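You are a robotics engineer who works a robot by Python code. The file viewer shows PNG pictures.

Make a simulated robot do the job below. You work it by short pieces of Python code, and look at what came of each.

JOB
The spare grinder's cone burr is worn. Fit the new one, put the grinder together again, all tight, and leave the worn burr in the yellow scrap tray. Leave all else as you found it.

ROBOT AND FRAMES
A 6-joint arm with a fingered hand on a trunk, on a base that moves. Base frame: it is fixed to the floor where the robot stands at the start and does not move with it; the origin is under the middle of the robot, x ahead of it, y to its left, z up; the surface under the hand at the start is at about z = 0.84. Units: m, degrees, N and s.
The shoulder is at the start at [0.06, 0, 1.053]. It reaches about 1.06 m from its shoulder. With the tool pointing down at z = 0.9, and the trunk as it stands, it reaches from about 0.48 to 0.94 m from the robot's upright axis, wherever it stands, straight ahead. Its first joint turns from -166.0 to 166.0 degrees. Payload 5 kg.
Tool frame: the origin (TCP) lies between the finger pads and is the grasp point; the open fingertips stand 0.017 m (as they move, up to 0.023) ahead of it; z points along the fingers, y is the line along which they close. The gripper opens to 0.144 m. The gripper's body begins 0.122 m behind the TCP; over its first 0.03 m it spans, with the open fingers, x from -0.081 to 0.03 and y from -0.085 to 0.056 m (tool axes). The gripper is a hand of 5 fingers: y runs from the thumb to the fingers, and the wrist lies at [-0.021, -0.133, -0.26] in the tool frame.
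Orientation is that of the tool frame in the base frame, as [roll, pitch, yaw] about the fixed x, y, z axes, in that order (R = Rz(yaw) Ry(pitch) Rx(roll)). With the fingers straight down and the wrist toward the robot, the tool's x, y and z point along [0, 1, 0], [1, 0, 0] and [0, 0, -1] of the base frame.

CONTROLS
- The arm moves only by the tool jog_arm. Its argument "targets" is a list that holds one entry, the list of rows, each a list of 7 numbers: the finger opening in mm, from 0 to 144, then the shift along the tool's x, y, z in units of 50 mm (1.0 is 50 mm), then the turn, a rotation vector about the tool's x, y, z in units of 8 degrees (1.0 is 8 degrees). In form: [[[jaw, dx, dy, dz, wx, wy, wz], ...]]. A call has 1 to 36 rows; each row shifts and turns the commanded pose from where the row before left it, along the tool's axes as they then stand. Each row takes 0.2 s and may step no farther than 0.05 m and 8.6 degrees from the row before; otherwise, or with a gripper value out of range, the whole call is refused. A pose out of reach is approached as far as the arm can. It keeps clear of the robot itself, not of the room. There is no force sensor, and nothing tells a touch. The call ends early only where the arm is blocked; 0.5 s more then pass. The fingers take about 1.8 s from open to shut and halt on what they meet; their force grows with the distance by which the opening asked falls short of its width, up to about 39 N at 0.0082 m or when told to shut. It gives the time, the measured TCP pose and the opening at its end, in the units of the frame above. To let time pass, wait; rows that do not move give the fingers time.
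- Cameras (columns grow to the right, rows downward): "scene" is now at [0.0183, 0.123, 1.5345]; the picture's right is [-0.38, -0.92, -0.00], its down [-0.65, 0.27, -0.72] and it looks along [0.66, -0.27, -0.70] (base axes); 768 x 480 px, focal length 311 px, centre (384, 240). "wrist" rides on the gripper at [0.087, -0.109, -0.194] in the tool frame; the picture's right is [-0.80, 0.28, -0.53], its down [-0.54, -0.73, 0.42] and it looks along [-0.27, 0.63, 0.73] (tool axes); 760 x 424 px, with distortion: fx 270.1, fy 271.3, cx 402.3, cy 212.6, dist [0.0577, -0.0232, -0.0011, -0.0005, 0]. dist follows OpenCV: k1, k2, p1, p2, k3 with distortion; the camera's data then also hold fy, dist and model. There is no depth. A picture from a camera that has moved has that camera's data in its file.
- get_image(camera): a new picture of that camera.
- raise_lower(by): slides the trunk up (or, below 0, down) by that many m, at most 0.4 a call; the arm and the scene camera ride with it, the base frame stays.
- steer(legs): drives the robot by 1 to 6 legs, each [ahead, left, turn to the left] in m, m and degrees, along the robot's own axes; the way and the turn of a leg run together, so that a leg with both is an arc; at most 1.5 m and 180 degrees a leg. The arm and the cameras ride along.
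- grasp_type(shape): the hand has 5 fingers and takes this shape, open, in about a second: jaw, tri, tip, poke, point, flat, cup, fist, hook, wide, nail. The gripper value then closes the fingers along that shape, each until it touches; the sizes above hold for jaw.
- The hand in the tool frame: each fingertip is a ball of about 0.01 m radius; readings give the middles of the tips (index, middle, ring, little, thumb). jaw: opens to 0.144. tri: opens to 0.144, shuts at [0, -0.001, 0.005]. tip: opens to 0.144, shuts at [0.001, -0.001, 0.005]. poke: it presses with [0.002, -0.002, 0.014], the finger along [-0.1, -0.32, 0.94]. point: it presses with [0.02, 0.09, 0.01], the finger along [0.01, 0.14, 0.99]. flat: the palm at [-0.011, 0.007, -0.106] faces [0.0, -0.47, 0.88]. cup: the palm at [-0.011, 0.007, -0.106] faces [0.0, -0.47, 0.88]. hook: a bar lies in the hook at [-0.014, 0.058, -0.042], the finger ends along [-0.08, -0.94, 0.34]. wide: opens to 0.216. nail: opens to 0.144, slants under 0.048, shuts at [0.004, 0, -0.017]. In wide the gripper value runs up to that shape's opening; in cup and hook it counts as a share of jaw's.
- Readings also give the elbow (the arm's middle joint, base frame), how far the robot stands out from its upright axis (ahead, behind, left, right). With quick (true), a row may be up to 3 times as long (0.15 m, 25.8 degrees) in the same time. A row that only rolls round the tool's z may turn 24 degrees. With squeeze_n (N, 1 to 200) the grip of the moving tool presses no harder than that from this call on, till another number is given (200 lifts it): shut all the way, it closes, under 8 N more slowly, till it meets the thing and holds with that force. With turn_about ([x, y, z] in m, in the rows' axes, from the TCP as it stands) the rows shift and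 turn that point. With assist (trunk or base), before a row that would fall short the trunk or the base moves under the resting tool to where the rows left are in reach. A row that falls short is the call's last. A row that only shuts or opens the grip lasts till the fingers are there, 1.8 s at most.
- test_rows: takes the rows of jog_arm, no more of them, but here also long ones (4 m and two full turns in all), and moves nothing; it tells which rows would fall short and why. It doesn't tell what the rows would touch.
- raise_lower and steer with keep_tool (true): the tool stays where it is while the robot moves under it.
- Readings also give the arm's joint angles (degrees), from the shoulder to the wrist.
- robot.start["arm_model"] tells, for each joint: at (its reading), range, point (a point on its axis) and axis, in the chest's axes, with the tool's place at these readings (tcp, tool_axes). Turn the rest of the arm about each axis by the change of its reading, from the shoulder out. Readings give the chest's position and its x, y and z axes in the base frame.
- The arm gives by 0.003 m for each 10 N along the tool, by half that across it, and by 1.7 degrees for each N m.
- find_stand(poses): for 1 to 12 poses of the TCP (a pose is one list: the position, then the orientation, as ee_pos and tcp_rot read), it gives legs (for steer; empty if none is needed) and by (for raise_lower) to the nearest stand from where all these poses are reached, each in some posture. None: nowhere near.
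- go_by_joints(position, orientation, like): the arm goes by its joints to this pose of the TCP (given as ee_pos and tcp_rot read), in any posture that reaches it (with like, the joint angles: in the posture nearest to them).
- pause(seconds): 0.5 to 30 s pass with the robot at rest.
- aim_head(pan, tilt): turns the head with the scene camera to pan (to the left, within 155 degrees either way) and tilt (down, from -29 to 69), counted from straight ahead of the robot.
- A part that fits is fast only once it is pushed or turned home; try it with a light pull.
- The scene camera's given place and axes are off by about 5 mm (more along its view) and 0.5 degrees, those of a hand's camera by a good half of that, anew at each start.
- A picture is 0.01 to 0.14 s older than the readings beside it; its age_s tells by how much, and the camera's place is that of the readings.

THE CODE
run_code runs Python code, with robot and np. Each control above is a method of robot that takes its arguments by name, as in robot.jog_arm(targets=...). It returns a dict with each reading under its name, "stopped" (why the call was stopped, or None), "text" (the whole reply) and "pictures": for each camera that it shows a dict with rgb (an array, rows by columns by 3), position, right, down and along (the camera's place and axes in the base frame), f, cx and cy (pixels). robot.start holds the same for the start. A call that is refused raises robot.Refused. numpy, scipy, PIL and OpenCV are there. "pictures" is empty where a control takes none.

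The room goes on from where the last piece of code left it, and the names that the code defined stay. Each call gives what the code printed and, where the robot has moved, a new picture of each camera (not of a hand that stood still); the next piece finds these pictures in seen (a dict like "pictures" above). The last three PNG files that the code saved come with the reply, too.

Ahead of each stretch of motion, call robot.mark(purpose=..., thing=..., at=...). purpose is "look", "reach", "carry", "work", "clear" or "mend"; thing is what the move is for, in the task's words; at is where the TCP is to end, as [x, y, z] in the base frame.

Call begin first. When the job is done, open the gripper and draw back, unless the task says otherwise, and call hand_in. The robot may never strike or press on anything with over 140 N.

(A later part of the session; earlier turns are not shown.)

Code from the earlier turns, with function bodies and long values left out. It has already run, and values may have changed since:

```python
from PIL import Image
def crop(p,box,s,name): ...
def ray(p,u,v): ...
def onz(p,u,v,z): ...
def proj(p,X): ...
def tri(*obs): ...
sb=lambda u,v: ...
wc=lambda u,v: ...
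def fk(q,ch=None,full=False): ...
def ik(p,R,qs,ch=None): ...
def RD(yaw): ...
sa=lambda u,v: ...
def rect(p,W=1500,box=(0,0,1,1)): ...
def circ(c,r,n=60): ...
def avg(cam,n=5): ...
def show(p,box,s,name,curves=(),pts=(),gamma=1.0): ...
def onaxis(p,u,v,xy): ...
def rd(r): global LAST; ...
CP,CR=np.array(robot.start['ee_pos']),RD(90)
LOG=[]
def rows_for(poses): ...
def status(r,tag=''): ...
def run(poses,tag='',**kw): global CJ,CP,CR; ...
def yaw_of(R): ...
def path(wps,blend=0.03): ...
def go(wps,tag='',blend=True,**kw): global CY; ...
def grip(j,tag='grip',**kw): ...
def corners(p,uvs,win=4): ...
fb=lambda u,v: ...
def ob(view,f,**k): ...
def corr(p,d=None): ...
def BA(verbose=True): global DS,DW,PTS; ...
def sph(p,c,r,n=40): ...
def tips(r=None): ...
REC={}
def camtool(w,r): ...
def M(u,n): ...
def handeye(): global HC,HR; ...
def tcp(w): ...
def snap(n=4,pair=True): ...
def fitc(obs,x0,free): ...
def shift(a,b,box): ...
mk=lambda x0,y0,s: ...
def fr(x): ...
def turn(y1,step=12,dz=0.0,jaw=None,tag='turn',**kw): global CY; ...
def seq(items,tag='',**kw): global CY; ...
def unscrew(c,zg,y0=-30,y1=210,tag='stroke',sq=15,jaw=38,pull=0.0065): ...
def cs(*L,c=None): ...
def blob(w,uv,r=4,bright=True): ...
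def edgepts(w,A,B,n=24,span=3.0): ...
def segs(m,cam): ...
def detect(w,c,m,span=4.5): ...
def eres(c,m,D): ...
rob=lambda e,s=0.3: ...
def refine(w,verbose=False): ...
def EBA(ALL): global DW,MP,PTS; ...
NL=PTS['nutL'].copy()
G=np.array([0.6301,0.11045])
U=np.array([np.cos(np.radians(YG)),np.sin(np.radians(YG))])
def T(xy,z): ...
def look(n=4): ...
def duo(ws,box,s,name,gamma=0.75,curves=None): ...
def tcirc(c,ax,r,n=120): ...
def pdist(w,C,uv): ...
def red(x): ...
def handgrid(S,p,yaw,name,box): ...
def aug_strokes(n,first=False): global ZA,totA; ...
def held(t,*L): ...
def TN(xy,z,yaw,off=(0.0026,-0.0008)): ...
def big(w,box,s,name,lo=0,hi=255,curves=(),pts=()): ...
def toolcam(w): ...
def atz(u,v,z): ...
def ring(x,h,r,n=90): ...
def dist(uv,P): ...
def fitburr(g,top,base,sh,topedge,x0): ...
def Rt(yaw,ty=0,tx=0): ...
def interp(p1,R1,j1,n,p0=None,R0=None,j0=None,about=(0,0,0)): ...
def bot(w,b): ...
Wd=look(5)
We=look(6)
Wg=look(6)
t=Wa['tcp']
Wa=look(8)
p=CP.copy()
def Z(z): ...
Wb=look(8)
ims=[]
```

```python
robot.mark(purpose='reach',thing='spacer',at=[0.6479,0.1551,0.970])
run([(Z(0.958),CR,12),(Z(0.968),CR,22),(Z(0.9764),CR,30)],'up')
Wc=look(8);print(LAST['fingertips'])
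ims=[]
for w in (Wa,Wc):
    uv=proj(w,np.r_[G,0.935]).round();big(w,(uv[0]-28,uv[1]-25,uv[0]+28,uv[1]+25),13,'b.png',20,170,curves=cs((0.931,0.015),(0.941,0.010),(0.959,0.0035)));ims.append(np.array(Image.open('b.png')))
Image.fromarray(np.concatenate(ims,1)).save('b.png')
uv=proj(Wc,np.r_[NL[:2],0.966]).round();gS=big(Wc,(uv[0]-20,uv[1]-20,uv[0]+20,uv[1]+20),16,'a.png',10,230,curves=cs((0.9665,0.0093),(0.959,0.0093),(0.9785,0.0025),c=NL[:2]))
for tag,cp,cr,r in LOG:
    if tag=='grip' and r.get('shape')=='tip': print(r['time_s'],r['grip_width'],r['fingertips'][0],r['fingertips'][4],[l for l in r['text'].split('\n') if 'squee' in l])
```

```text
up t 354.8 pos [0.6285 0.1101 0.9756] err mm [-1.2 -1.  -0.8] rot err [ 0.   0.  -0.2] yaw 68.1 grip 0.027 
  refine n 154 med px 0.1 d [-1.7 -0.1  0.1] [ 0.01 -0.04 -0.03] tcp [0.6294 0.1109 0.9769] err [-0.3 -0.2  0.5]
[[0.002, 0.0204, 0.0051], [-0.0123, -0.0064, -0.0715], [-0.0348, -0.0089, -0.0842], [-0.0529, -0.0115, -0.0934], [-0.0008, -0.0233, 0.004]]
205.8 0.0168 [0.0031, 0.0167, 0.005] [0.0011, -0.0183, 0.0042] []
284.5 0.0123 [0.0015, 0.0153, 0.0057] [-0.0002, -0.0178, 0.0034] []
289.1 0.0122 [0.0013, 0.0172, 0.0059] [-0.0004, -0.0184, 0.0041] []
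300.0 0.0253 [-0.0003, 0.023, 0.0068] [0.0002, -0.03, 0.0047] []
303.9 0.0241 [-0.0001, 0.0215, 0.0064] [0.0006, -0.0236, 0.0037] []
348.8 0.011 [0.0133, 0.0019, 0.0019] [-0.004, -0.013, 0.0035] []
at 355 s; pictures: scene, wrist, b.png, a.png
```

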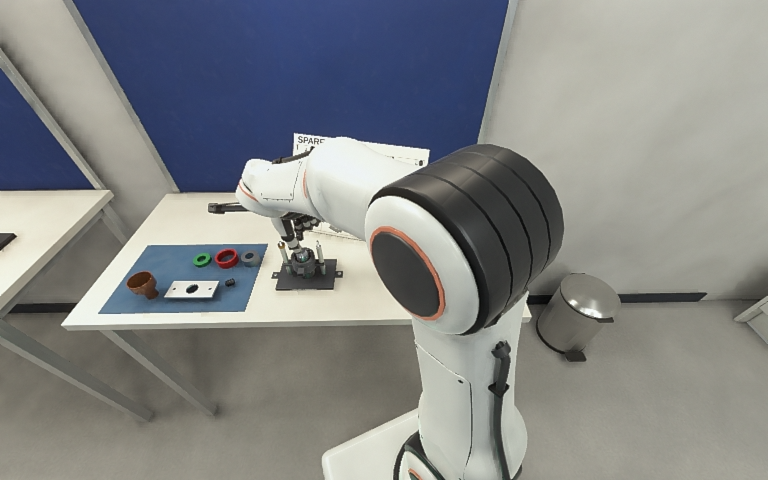

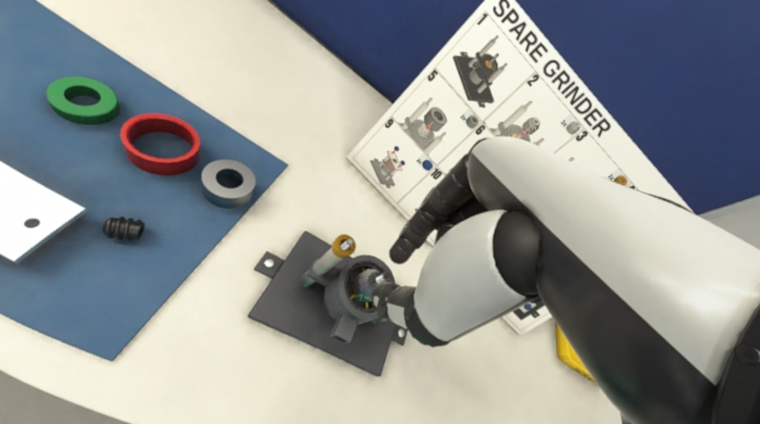

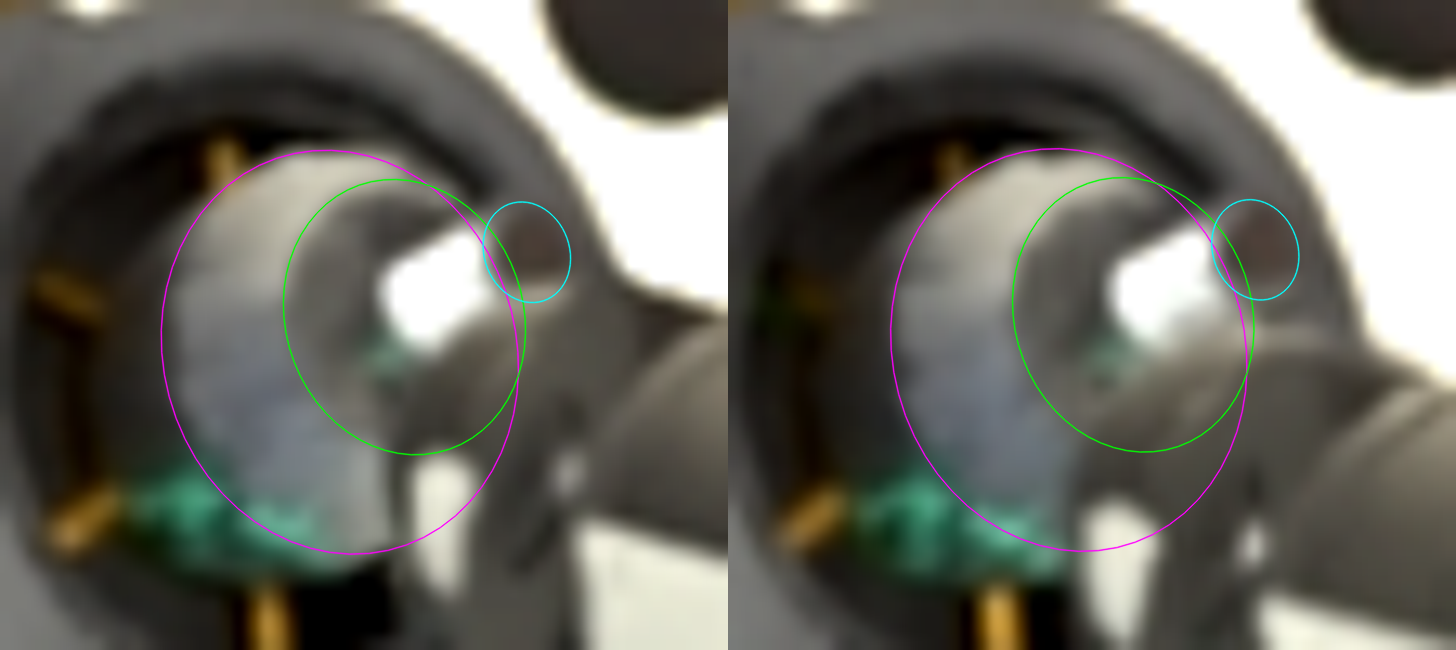

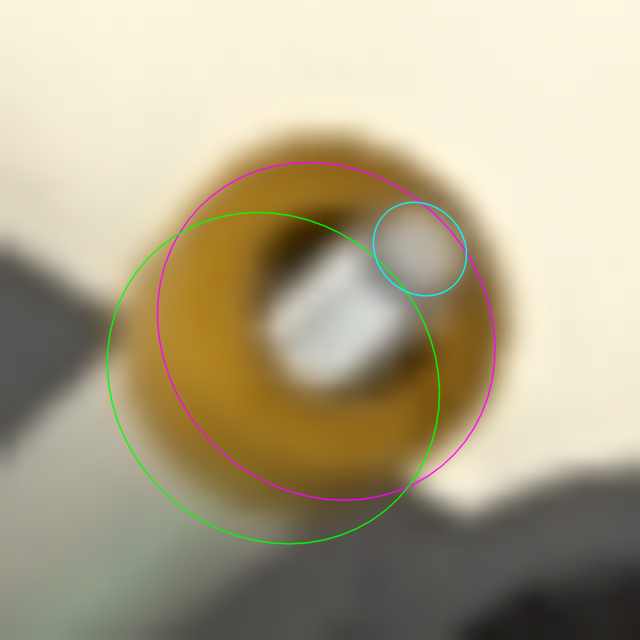

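```python
import linecache,re
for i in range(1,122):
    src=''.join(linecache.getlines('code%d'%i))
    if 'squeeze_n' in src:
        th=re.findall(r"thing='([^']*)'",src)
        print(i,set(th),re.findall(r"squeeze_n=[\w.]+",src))
SP=onz(Wc,*gS(342,303),0.9665);print(SP,SP[:2]-NL[:2])
```

```text
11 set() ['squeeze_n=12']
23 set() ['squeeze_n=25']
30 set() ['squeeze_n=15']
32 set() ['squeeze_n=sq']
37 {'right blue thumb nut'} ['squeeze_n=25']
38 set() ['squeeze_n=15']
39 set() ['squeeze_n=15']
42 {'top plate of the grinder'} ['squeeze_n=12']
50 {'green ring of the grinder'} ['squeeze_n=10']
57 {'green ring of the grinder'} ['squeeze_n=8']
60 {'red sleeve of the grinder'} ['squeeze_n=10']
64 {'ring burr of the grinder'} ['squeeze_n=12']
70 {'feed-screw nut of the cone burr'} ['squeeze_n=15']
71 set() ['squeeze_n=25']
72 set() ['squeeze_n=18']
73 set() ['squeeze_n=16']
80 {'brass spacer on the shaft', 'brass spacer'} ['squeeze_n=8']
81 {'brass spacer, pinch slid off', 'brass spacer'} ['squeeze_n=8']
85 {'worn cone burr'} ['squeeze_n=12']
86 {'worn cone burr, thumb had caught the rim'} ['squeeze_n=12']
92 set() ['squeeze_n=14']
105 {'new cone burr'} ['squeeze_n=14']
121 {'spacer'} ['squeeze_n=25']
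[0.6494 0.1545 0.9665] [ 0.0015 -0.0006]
at 355 s; pictures: none, as the robot has not moved
```

```python
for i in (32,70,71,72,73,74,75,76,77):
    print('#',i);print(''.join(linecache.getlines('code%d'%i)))
SP=np.array([0.6492,0.1545])
go([(T(G+0.012*U,0.996),68.3,32,0.02),(T(SP,0.998),68.3,32,0.02),(T(SP,0.970),68.3,30,0.011)],'at spacer')
grip(0,'grip',squeeze_n=8)
Wg=look(6);print(LAST['fingertips'])
duo([REC['spacer']['W'],Wg],(365,240,425,305),10,'a.png',curves=[[],cs((0.9665,0.0093),c=SP)])
```

```text
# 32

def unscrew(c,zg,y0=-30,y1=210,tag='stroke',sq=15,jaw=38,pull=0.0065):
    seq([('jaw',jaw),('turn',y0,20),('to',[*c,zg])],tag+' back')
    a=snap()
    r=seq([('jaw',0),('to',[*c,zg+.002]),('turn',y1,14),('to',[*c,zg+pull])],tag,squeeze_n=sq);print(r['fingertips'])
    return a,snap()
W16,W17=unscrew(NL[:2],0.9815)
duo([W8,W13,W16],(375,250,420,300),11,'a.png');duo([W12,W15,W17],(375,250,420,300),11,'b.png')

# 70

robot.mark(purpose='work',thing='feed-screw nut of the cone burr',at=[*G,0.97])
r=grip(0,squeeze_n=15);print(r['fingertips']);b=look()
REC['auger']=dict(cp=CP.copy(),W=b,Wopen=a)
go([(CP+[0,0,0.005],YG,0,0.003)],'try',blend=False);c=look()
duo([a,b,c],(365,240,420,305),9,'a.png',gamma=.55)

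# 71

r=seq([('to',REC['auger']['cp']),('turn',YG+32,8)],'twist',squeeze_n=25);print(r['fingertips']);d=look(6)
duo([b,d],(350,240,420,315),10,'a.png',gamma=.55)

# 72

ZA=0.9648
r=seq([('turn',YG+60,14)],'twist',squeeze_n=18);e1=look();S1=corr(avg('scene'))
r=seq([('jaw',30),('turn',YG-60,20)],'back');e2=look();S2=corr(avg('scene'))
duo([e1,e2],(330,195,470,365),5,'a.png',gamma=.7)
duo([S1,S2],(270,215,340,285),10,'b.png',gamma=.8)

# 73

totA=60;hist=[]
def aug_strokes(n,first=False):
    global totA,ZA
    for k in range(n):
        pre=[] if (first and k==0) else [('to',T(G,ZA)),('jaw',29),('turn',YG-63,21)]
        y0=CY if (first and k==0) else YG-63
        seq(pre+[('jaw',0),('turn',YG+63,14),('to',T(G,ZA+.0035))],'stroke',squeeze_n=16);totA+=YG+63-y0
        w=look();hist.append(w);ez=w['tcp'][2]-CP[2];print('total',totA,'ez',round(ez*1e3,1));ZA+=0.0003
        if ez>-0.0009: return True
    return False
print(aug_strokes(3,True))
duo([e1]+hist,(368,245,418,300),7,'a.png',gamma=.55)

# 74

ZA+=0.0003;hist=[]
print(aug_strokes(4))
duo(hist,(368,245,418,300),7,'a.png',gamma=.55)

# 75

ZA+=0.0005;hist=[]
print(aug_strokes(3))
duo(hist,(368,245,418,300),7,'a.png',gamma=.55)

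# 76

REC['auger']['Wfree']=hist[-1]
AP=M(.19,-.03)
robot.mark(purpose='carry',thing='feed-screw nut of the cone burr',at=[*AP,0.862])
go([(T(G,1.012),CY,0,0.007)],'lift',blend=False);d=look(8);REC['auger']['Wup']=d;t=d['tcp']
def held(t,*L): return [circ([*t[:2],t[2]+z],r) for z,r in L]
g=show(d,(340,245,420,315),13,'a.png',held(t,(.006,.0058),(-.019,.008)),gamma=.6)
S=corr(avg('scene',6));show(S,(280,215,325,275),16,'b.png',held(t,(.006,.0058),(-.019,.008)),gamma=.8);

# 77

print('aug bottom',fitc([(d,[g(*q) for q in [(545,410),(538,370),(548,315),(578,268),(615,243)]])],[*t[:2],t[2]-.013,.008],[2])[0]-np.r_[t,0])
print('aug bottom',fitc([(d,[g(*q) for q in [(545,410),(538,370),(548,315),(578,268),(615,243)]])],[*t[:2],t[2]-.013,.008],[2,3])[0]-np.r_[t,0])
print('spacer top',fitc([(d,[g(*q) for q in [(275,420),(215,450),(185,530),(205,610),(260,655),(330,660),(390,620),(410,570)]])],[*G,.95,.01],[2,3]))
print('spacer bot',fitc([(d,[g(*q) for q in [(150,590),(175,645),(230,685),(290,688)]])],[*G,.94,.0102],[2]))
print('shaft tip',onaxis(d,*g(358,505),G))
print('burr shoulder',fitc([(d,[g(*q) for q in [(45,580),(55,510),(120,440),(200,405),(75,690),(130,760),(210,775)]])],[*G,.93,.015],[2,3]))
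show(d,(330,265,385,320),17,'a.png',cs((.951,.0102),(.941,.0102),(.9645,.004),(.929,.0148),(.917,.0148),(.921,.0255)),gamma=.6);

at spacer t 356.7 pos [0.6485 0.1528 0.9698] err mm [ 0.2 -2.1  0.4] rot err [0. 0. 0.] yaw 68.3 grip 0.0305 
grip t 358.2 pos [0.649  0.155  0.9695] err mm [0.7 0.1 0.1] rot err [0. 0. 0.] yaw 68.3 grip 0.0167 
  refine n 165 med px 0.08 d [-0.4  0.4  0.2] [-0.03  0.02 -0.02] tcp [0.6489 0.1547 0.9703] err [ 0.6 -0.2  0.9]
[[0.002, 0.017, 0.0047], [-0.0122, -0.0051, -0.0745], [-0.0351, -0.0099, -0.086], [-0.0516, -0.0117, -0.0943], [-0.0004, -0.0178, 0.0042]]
at 358 s; pictures: scene, wrist, a.png
```

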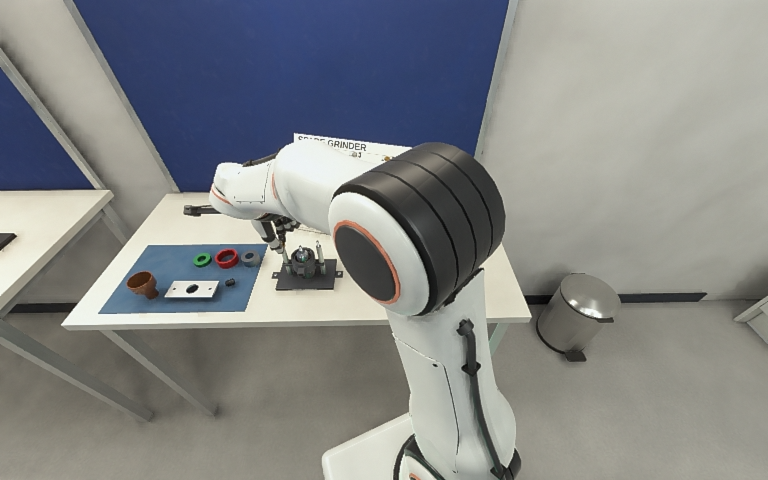

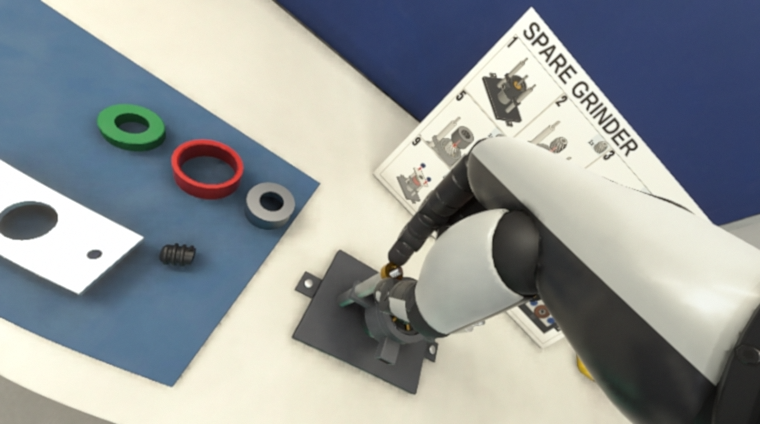

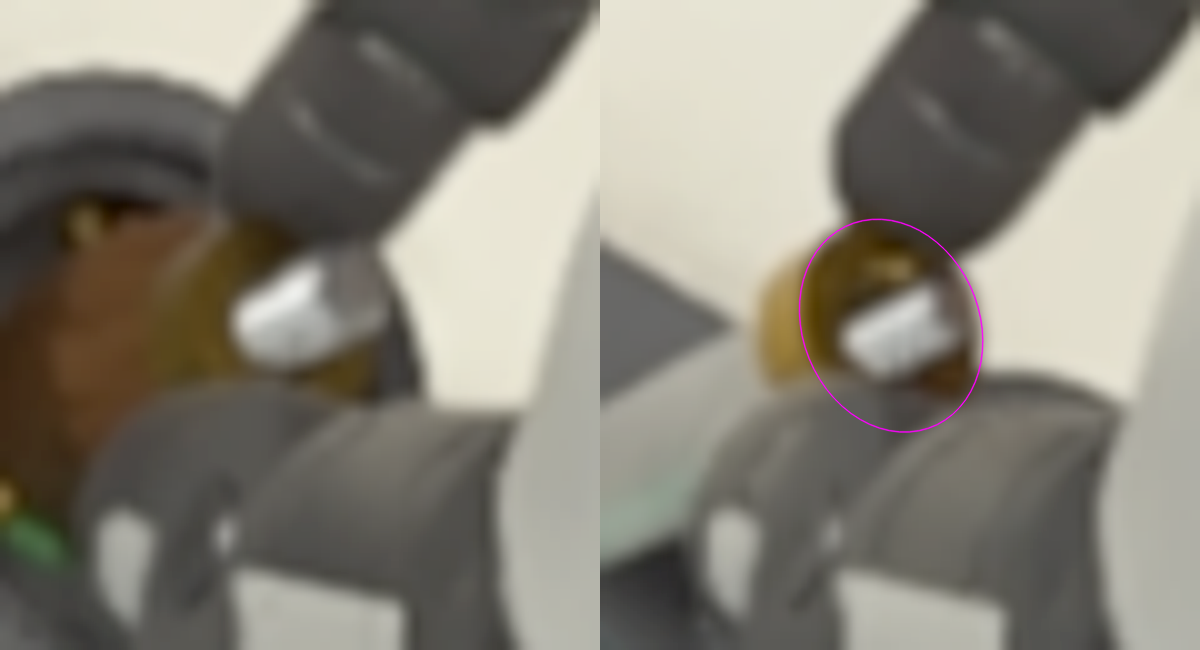

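```python
robot.mark(purpose='carry',thing='spacer',at=[*map(float,G),0.951])
p=CP.copy()
go([(p+[0,0,0.029],68.3,0,0.008),(T(G,0.999),68.3,0,0.018),(T(G,0.9735),68.3,0,0.011)],'over shaft')
Wa=look(8);t=Wa['tcp'];print(LAST['fingertips'])
g=big(Wa,(370,245,420,300),16,'a.png',10,200,curves=cs((t[2]-Wg['tcp'][2]+0.9665,0.0093),(t[2]-Wg['tcp'][2]+0.959,0.0093),(t[2]-Wg['tcp'][2]+0.9665,0.005),(0.959,0.0035)))
```

```text
over shaft t 360.5 pos [0.6311 0.1106 0.973 ] err mm [ 1.9 -0.2  0.1] rot err [-0.09  0.04  0.  ] yaw 68.3 grip 0.0166 
  refine n 156 med px 0.08 d [-0.6 -1.  -0.3] [ 0.02 -0.06 -0.06] tcp [0.6309 0.111  0.9727] err [ 1.7  0.2 -0.2]
[[0.0005, 0.0176, 0.0043], [-0.0116, -0.003, -0.0844], [-0.0351, -0.0061, -0.093], [-0.0528, -0.0083, -0.0998], [-0.0004, -0.0178, 0.0042]]
at 360 s; pictures: scene, wrist, a.png
```

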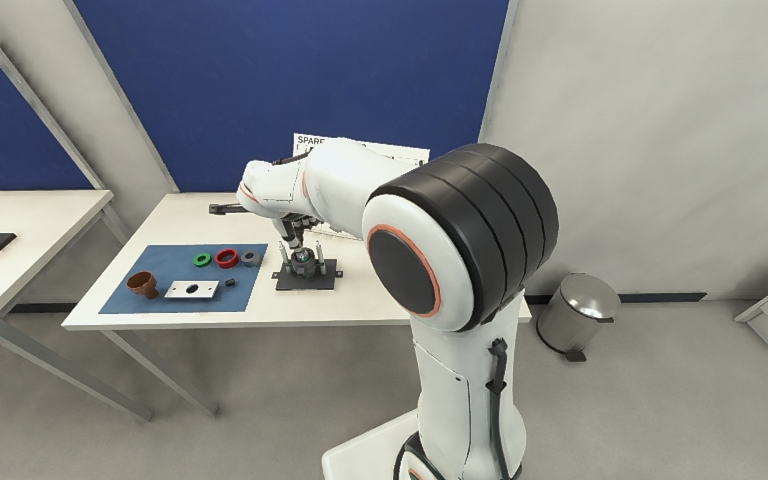

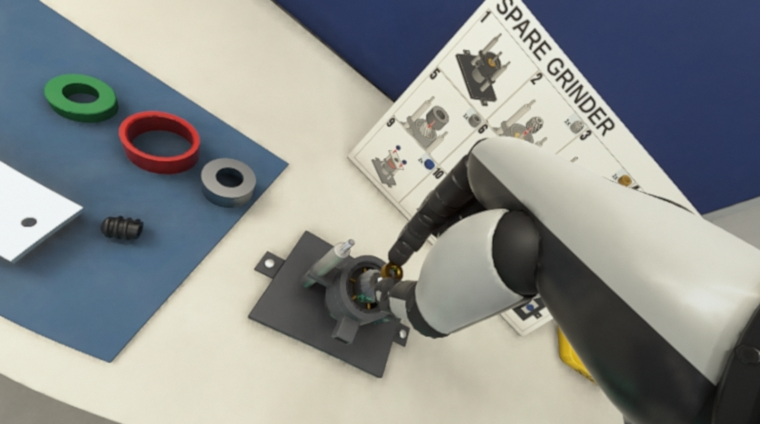

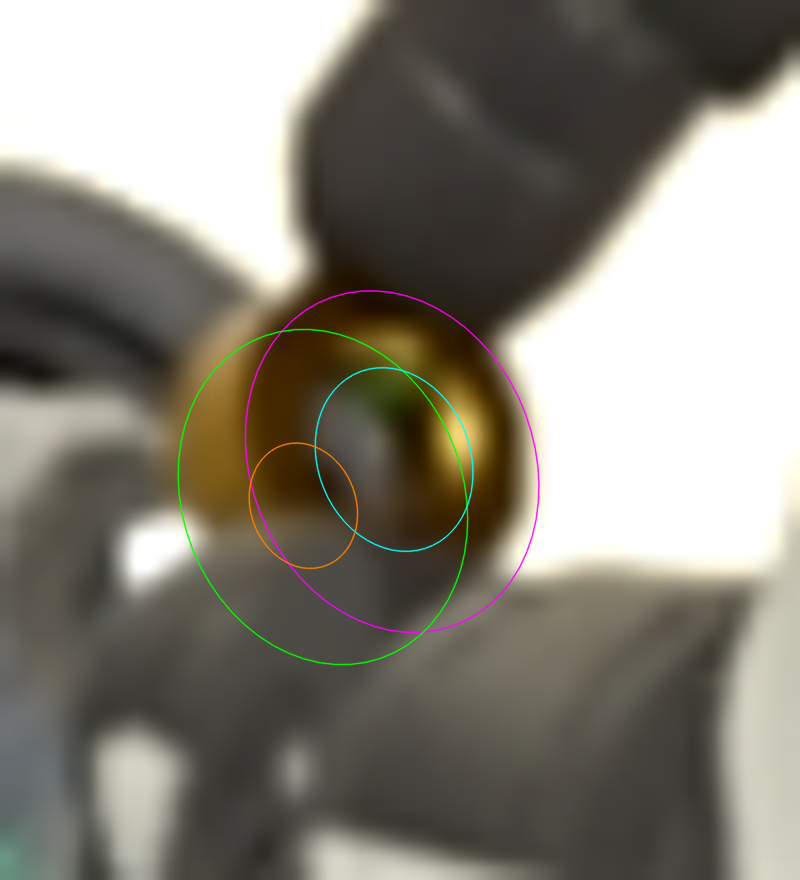

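```python
zt=t[2]-Wg['tcp'][2]+0.9665
x1,e=fitc([(Wa,[g(*q) for q in [(528,450),(520,390),(500,345),(520,520),(495,570),(238,400),(245,460),(262,325)]])],[*G,zt,.0093],[0,1,3]);print(x1-np.r_[G,0,0],e)
x2,e=fitc([(Wa,[g(*q) for q in [(165,440),(180,370),(215,325),(260,298),(178,505)]])],[*G,zt-.0075,.0093],[0,1]);print(x2-np.r_[G,0,0],e)
x3,e=fitc([(Wa,[g(*q) for q in [(305,410),(335,345),(400,325),(465,375),(490,440),(470,495),(335,490)]])],[*G,zt,.005],[0,1,3]);print(x3-np.r_[G,0,0],e)
print(t[:2]-G, RD(68.3)[:2,:2]@np.mean([LAST['fingertips'][0][:2],LAST['fingertips'][4][:2]],0))
```

```text
[0.0014 0.0004 0.9689 0.0093] [-0.24  0.04  0.18 -0.1   0.17  0.04 -0.   -0.09]
[0.0019 0.0007 0.9614 0.0093] [ 0.06  0.01 -0.09  0.06 -0.03]
[ 0.0018 -0.0003  0.9689  0.0057] [ 0.14 -0.11  0.01 -0.09  0.23 -0.15 -0.04]
[0.0008 0.0006] [-0.0001  0.0001]
at 360 s; pictures: none, as the robot has not moved
```

```python
p=CP+[-0.0009,-0.0002,0]
run([(Z(z),CR,0) for z in (0.9715,0.968,0.963,0.957,0.953,0.9505)],'down')
Wb=look(8);print(LAST['fingertips'])
duo([REC['spacer']['W'],Wb],(365,240,425,305),11,'a.png',curves=[cs((0.9485,0.0093),(0.959,0.0035))]*2)
```

```text
down t 362.0 pos [0.6291 0.1093 0.9499] err mm [ 0.8 -1.3 -0.6] rot err [-0.09  0.04  0.  ] yaw 68.3 grip 0.0166 
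  refine n 153 med px 0.08 d [-0.5 -0.3  0.3] [-0.08 -0.04  0.01] tcp [0.6298 0.1102 0.9516] err [ 1.5 -0.5  1.1]
[[0.0004, 0.0172, 0.0055], [-0.0116, -0.003, -0.0844], [-0.0366, -0.0059, -0.0925], [-0.0528, -0.0083, -0.0998], [-0.0004, -0.0178, 0.0042]]
at 362 s; pictures: scene, wrist, a.png
```

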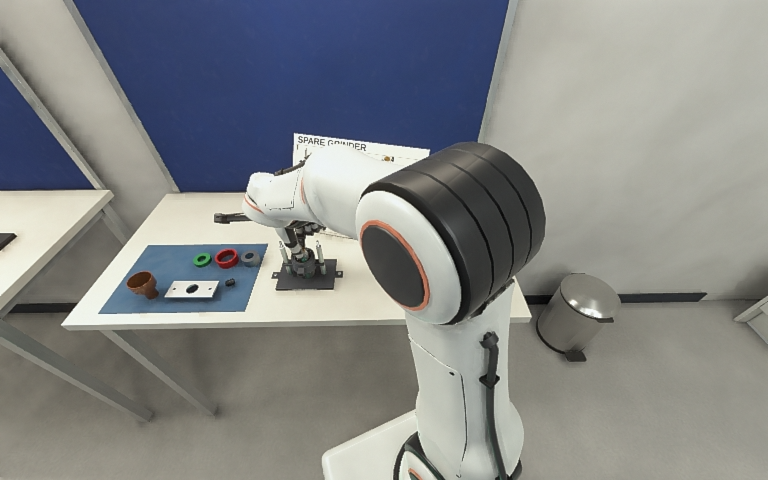

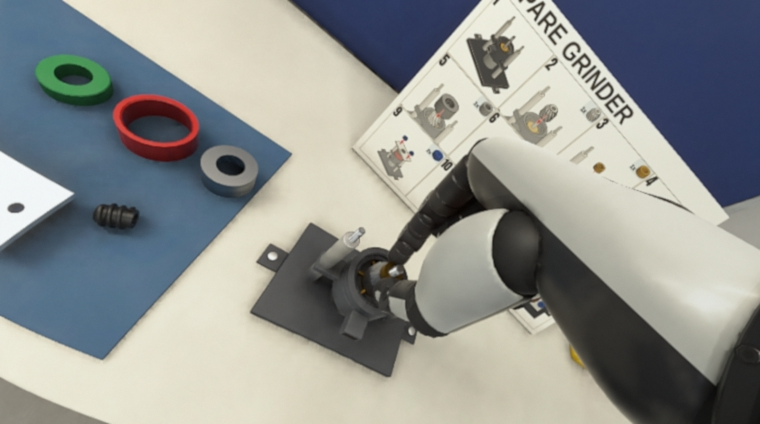

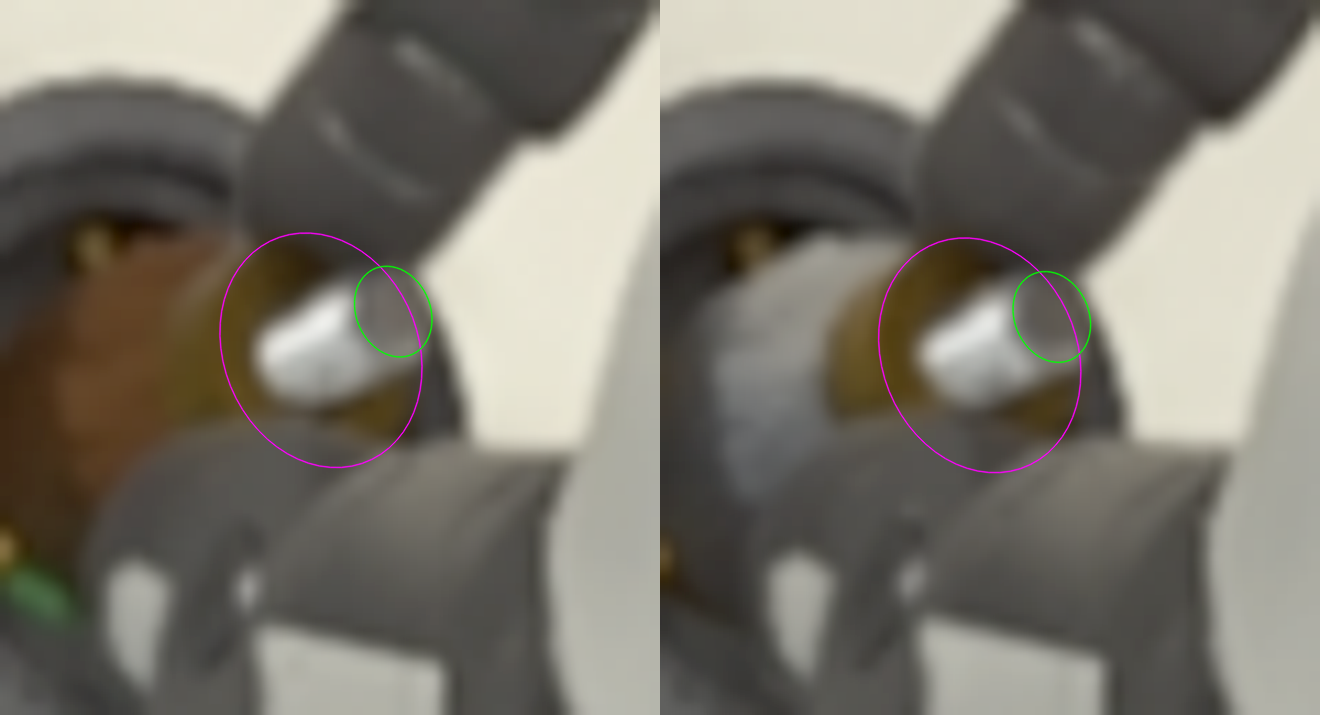

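```python
REC['spacer']['Wback']=Wb
Wb=look(12)
A0=np.array([0.672,0.304,0.851])
views=[Wb,Wg,Wd,We];gs=[];ims=[]
for w in views:
    uv=proj(w,A0).round();print(uv);gs.append(big(w,(uv[0]-32,uv[1]-26,uv[0]+32,uv[1]+26),12,'b.png',5,130));ims.append(np.array(Image.open('b.png')))
Image.fromarray(np.concatenate([np.concatenate(ims[:2],1),np.concatenate(ims[2:],1)],0)).save('b.png')
duo([REC['auger'][k] for k in ('Wopen','W','Wup')],(360,235,425,305),8,'a.png',gamma=.55)
print({k:(v if not isinstance(v,dict) else (v.get('tcp'),v.get('cy_'),v.get('tips')[0],v.get('tips')[4])) for k,v in REC['auger'].items()})
```

```text
refine n 156 med px 0.09 d [-0.5 -0.4  0.3] [-0.09 -0.04  0.01] tcp [0.6298 0.1102 0.9516] err [ 1.5 -0.5  1.1]
[134. 224.]
[193. 261.]
[262. 136.]
[253. 173.]
{'cp': array([0.6292, 0.1108, 0.9644]), 'W': (array([0.6292, 0.1106, 0.9638]), np.float64(68.29999999999998), [0.0031, 0.0167, 0.005], [0.0011, -0.0183, 0.0042]), 'Wopen': (array([0.6294, 0.1108, 0.9643]), np.float64(68.29999999999998), [0.0007, 0.0258, 0.005], [0.0006, -0.027, 0.0044]), 'Wfree': (array([0.629 , 0.1095, 0.9721]), 131.3, [0.0007, 0.0183, 0.0062], [0.0009, -0.0176, 0.0036]), 'Wup': (array([0.63  , 0.109 , 1.0126]), np.float64(131.3), [0.0008, 0.0174, 0.0047], [0.0003, -0.0166, 0.004]), 'place': array([0.6716, 0.3039, 0.8582]), 'pyaw': 75, 'Wplace': (array([0.6728, 0.3039, 0.8602]), np.float64(74.99999999999999), [0.0008, 0.0174, 0.0047], [-0.0017, -0.0183, 0.0038]), 'Wrel': (array([0.6726, 0.3037, 0.8604]), np.float64(74.99999999999999), [-0.0003, 0.0298, 0.0055], [0.0001, -0.0292, 0.0052])}
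at 362 s; pictures: b.png, a.png
```

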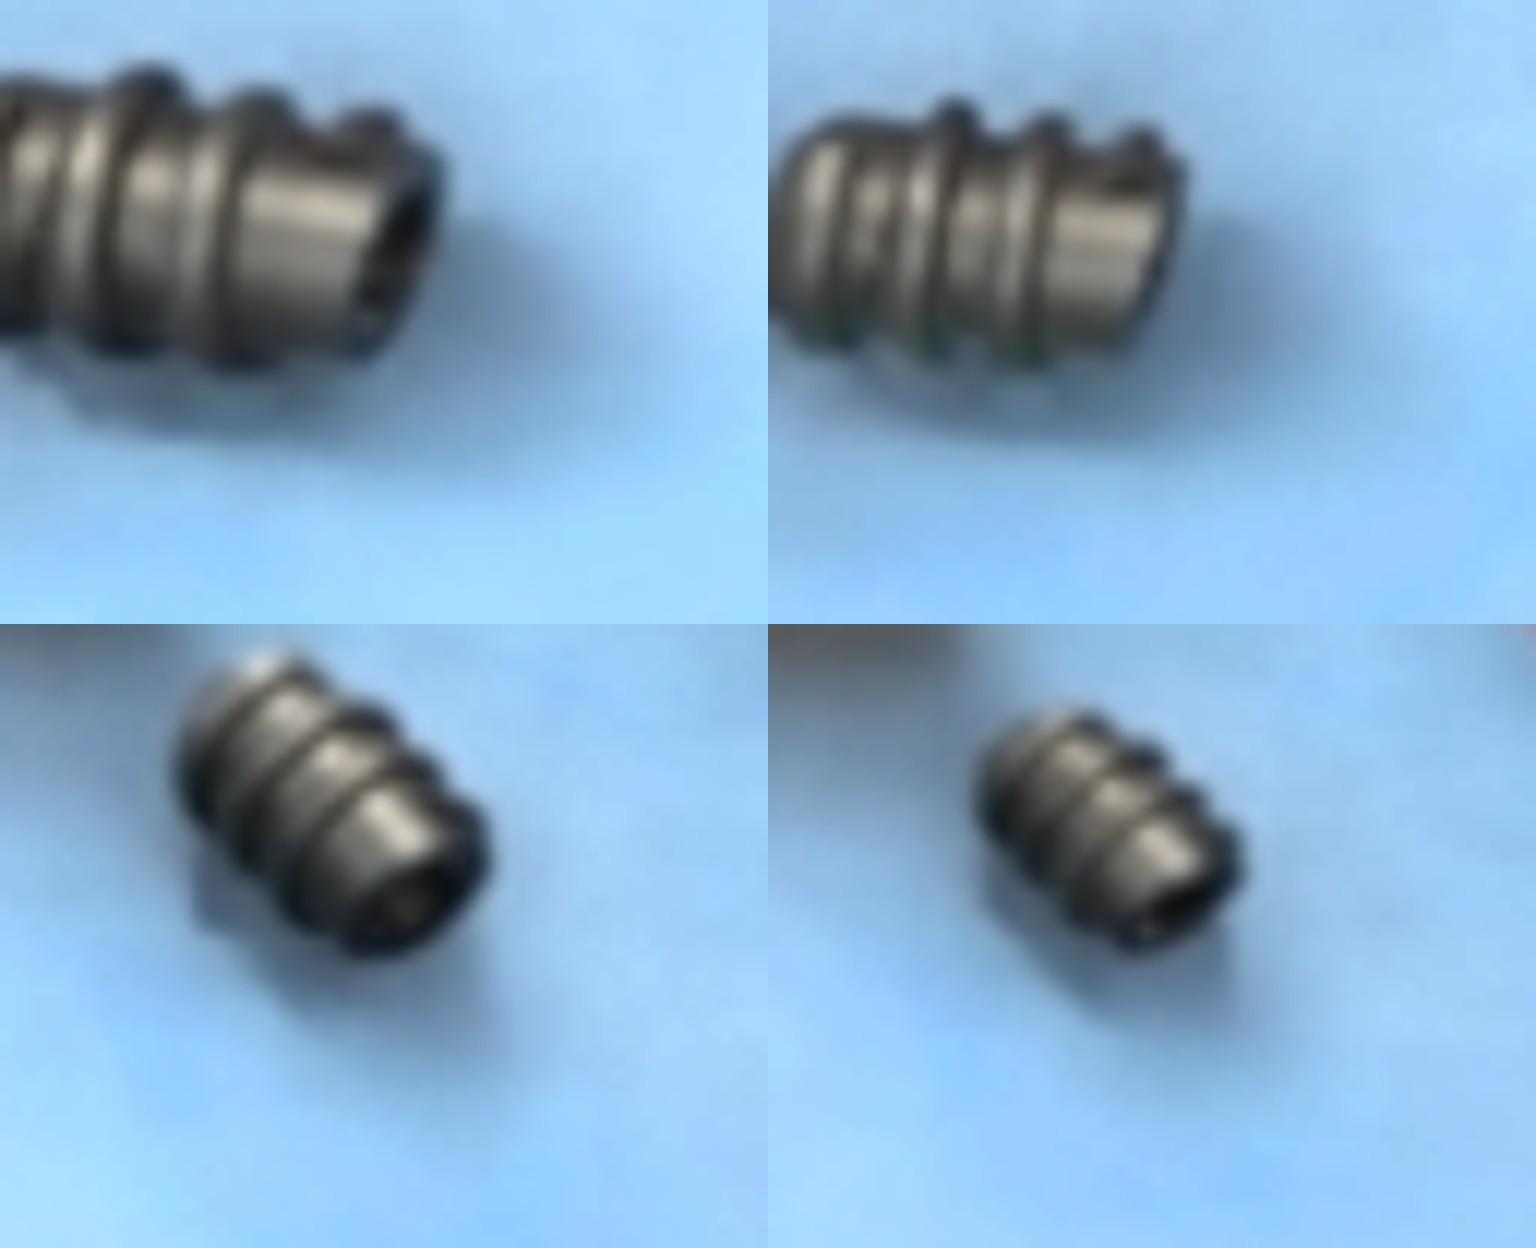

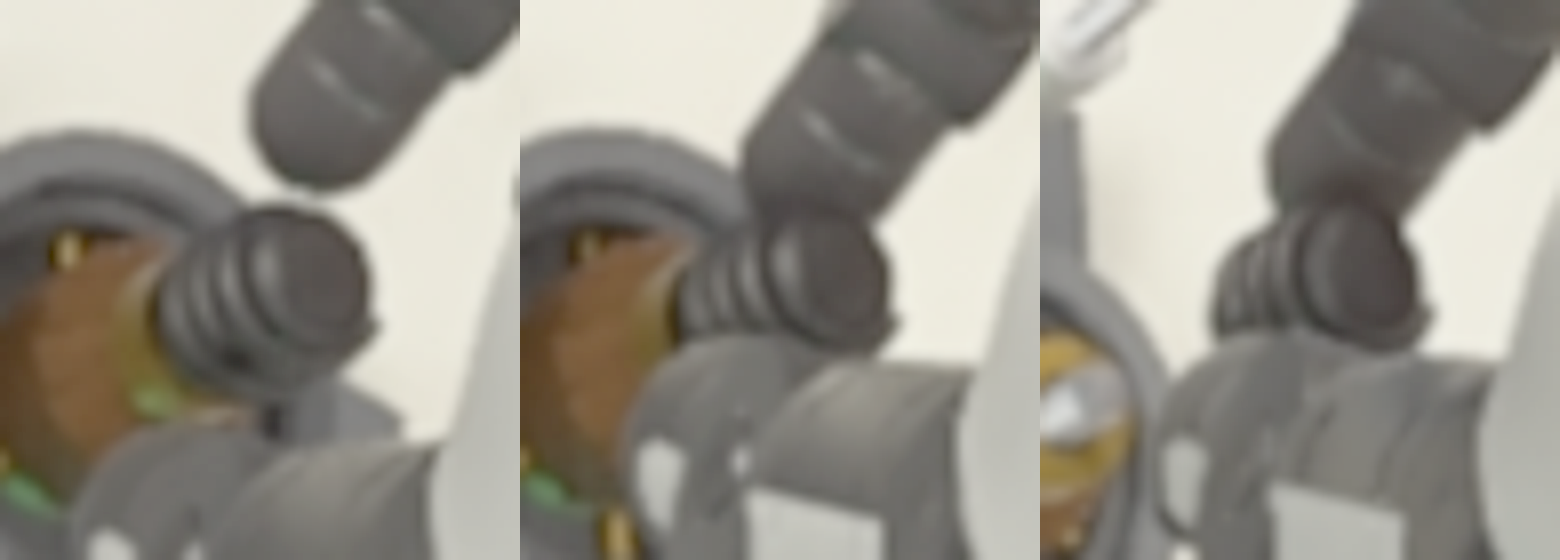

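```python
B,e=tri((Wb,*gs[0](388,256)),(Wg,*gs[1](1160-768,252)),(Wd,*gs[2](412,895-624)),(We,*gs[3](1178-768,902-624)));print(B,e)
def cyl(b,az,L=0.023,r=0.008,el=0,rings=None):
    a=np.array([np.cos(np.radians(az))*np.cos(np.radians(el)),np.sin(np.radians(az))*np.cos(np.radians(el)),np.sin(np.radians(el))])
    u=np.cross(a,[0,0,1.]) if abs(a[2])<.99 else np.array([1.,0,0]);u/=np.linalg.norm(u);v=np.cross(a,u);th=np.linspace(0,2*np.pi,60)[:,None]
    rings=rings or [(0,r),(L,r-0.001),(0,0.004)]
    return [b+a*h+rr*(np.cos(th)*u+np.sin(th)*v) for h,rr in rings]+[np.array([b,b+a*L])]
def showA(b,az,views,L=0.023,r=0.008,name='b.png',el=0):
    ims=[];gg=[]
    for w in views:
        uv=proj(w,cyl(b,az,L,r,el)[-1].mean(0)).round();gg.append(big(w,(uv[0]-32,uv[1]-24,uv[0]+32,uv[1]+24),12,name,5,130,curves=cyl(b,az,L,r,el)));ims.append(np.array(Image.open(name)))
    Image.fromarray(np.concatenate([np.concatenate(ims[:2],1),np.concatenate(ims[2:],1)],0) if len(ims)==4 else np.concatenate(ims,1)).save(name);return gg
gg=showA(B,103,views)
```

```text
[0.6756 0.3049 0.8542] [0.0002, 0.0007, 0.0004, 0.0002]
at 362 s; pictures: b.png
```

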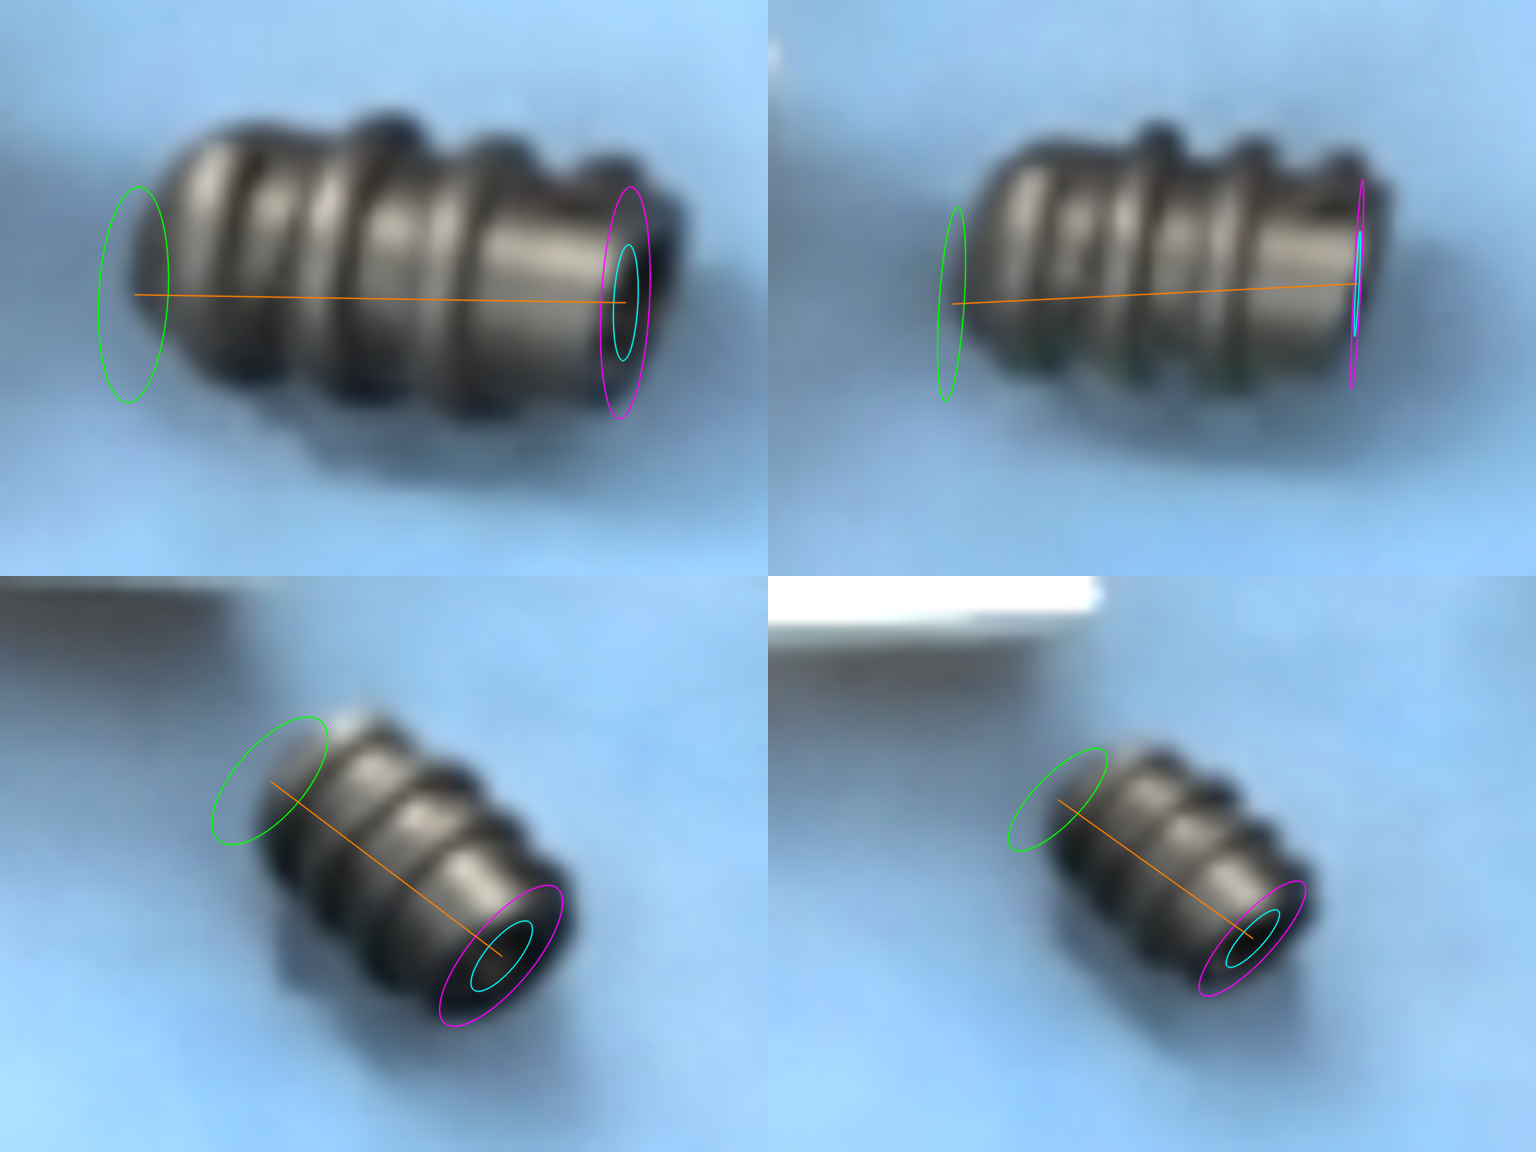

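```python
obsB=[(Wb,gs[0](388,256)),(Wg,gs[1](1160-768,252)),(Wd,gs[2](412,895-624)),(We,gs[3](1178-768,902-624))]
# centres of the cross-section near the closed end
obsD=[(Wb,gg[0](240,252)),(Wg,gg[1](1040-768,258)),(Wd,gg[2](335,790-576)),(We,gg[3](1115-768,800-576))]
for z in (0.8505,0.852):
    PB=np.array([onz(w,*uv,z) for w,uv in obsB]);PD=np.array([onz(w,*uv,z) for w,uv in obsD])
    print(z,PB.round(4).tolist(),np.degrees(np.arctan2(*(PD-PB).T[[1,0]])).round(1),np.linalg.norm(PD-PB,axis=1))
B=np.array([onz(w,*uv,0.851) for w,uv in obsB]).mean(0);print(B)
gg=showA(B,92,views,L=0.0225)
```

```text
0.8505 [[0.6769, 0.3057, 0.8505], [0.6773, 0.305, 0.8505], [0.6776, 0.3073, 0.8505], [0.6772, 0.3067, 0.8505]] [93.  95.1 91.4 90.8] [0.0193 0.0192 0.0198 0.0201]
0.852 [[0.6763, 0.3053, 0.852], [0.6769, 0.3049, 0.852], [0.6766, 0.3064, 0.852], [0.6765, 0.306, 0.852]] [93.  95.1 91.4 90.8] [0.0192 0.0191 0.0197 0.02  ]
[0.677 0.306 0.851]
at 362 s; pictures: b.png
```

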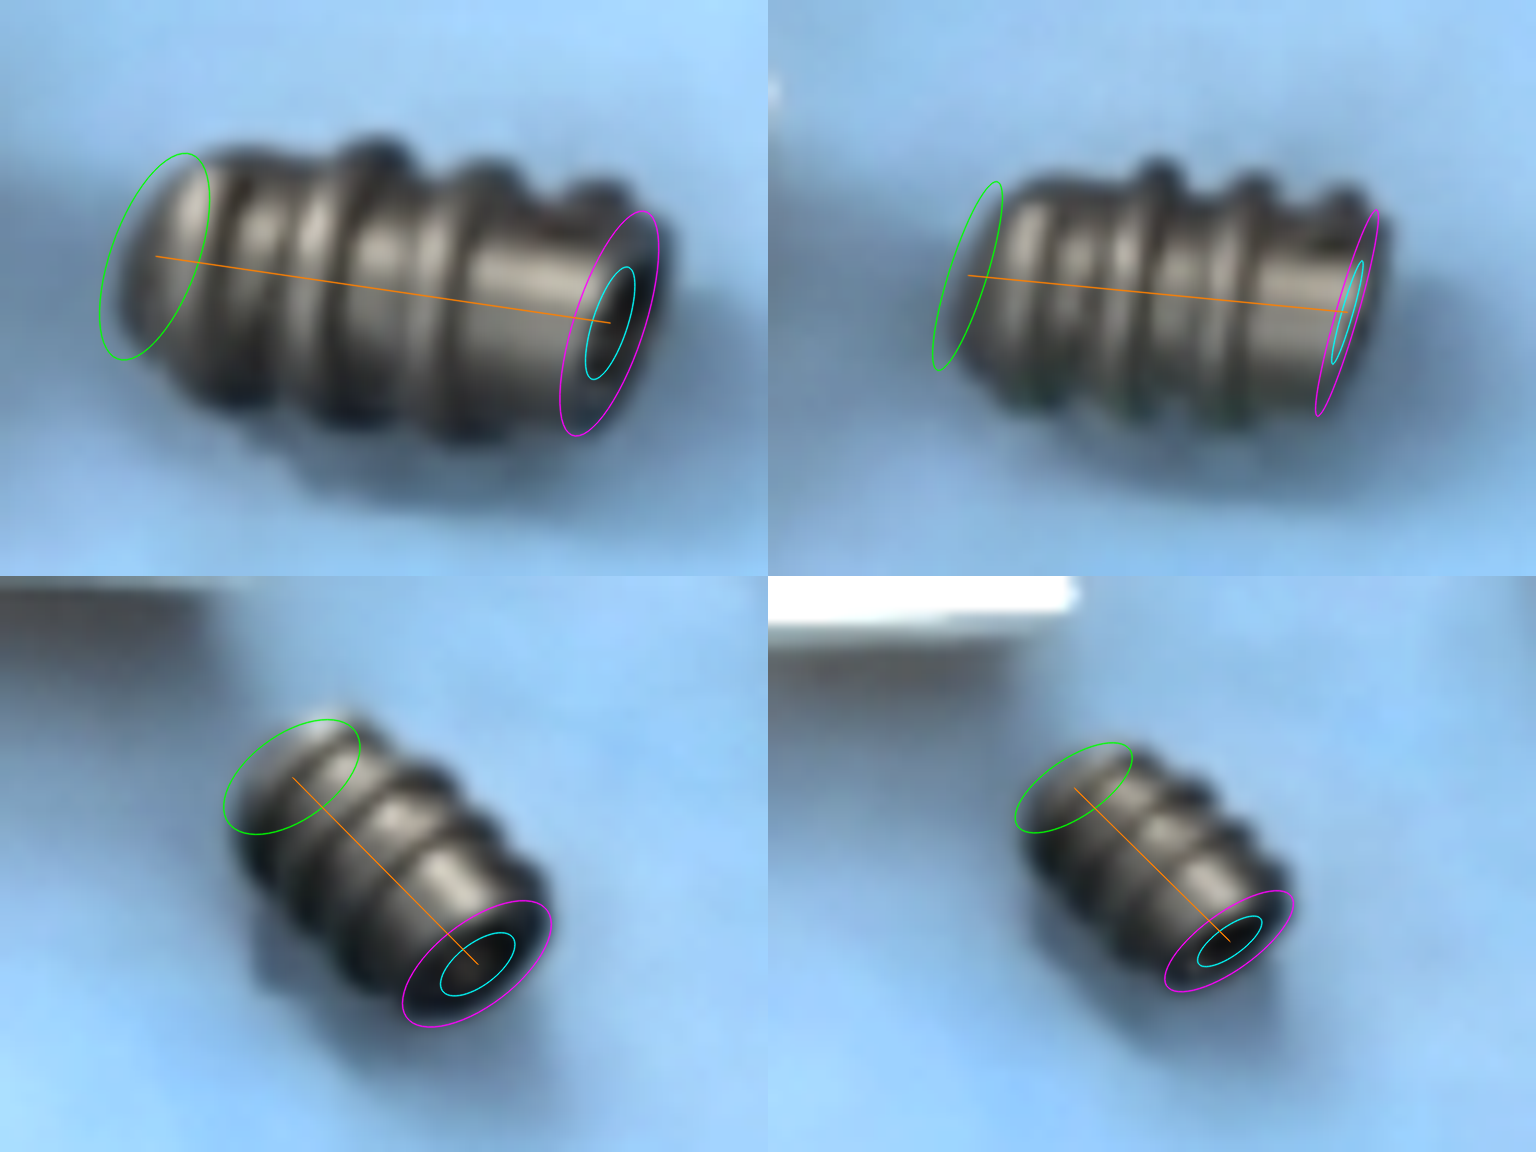

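```python
for uv in [(187,142),(243,141),(164,58),(212,64)]: print(onz(We,*uv,0.862))
g=show(We,(150,45,260,180),7,'a.png')
AZ=92;aA=np.array([np.cos(np.radians(AZ)),np.sin(np.radians(AZ)),0]);B=np.array([0.677,0.3058,0.851])
ball=np.array([0.0003,-0.0003,0.0047])
for al in (40,45):
    Rp=Rt(AZ,-al);pp=B+aA*0.012+[0,0,0.003]-Rp@ball
    L=[(CP+[0,0,0.05],CR,30),(pp+[0,0,0.08],Rp,30),(pp,Rp,30),(pp+[0,0,0.08],Rp,0),(np.r_[G,1.02],Rt(75,90-al),0),(np.r_[G,0.965],Rt(75,90-al),0)]
    print(al,pp,robot.test_rows(targets=[rows_for(L)])['text'])
```

```text
[0.6343 0.364  0.862 ]
[0.6873 0.3423 0.862 ]
[0.6866 0.478  0.862 ]
[0.7337 0.4597 0.862 ]
40 [0.6768 0.3206 0.8578] every row is in reach
fingertips at the last pose, as now bent (base frame): [[0.648, 0.109, 0.962], [0.609, 0.04, 1.01], [0.6, 0.019, 0.997], [0.594, 0.004, 0.989], [0.614, 0.117, 0.962]]
45 [0.6768 0.3209 0.8575] every row is in reach
fingertips at the last pose, as now bent (base frame): [[0.648, 0.109, 0.962], [0.61, 0.044, 1.016], [0.601, 0.022, 1.005], [0.595, 0.006, 0.998], [0.614, 0.116, 0.962]]
at 362 s; pictures: scene, wrist, a.png
```

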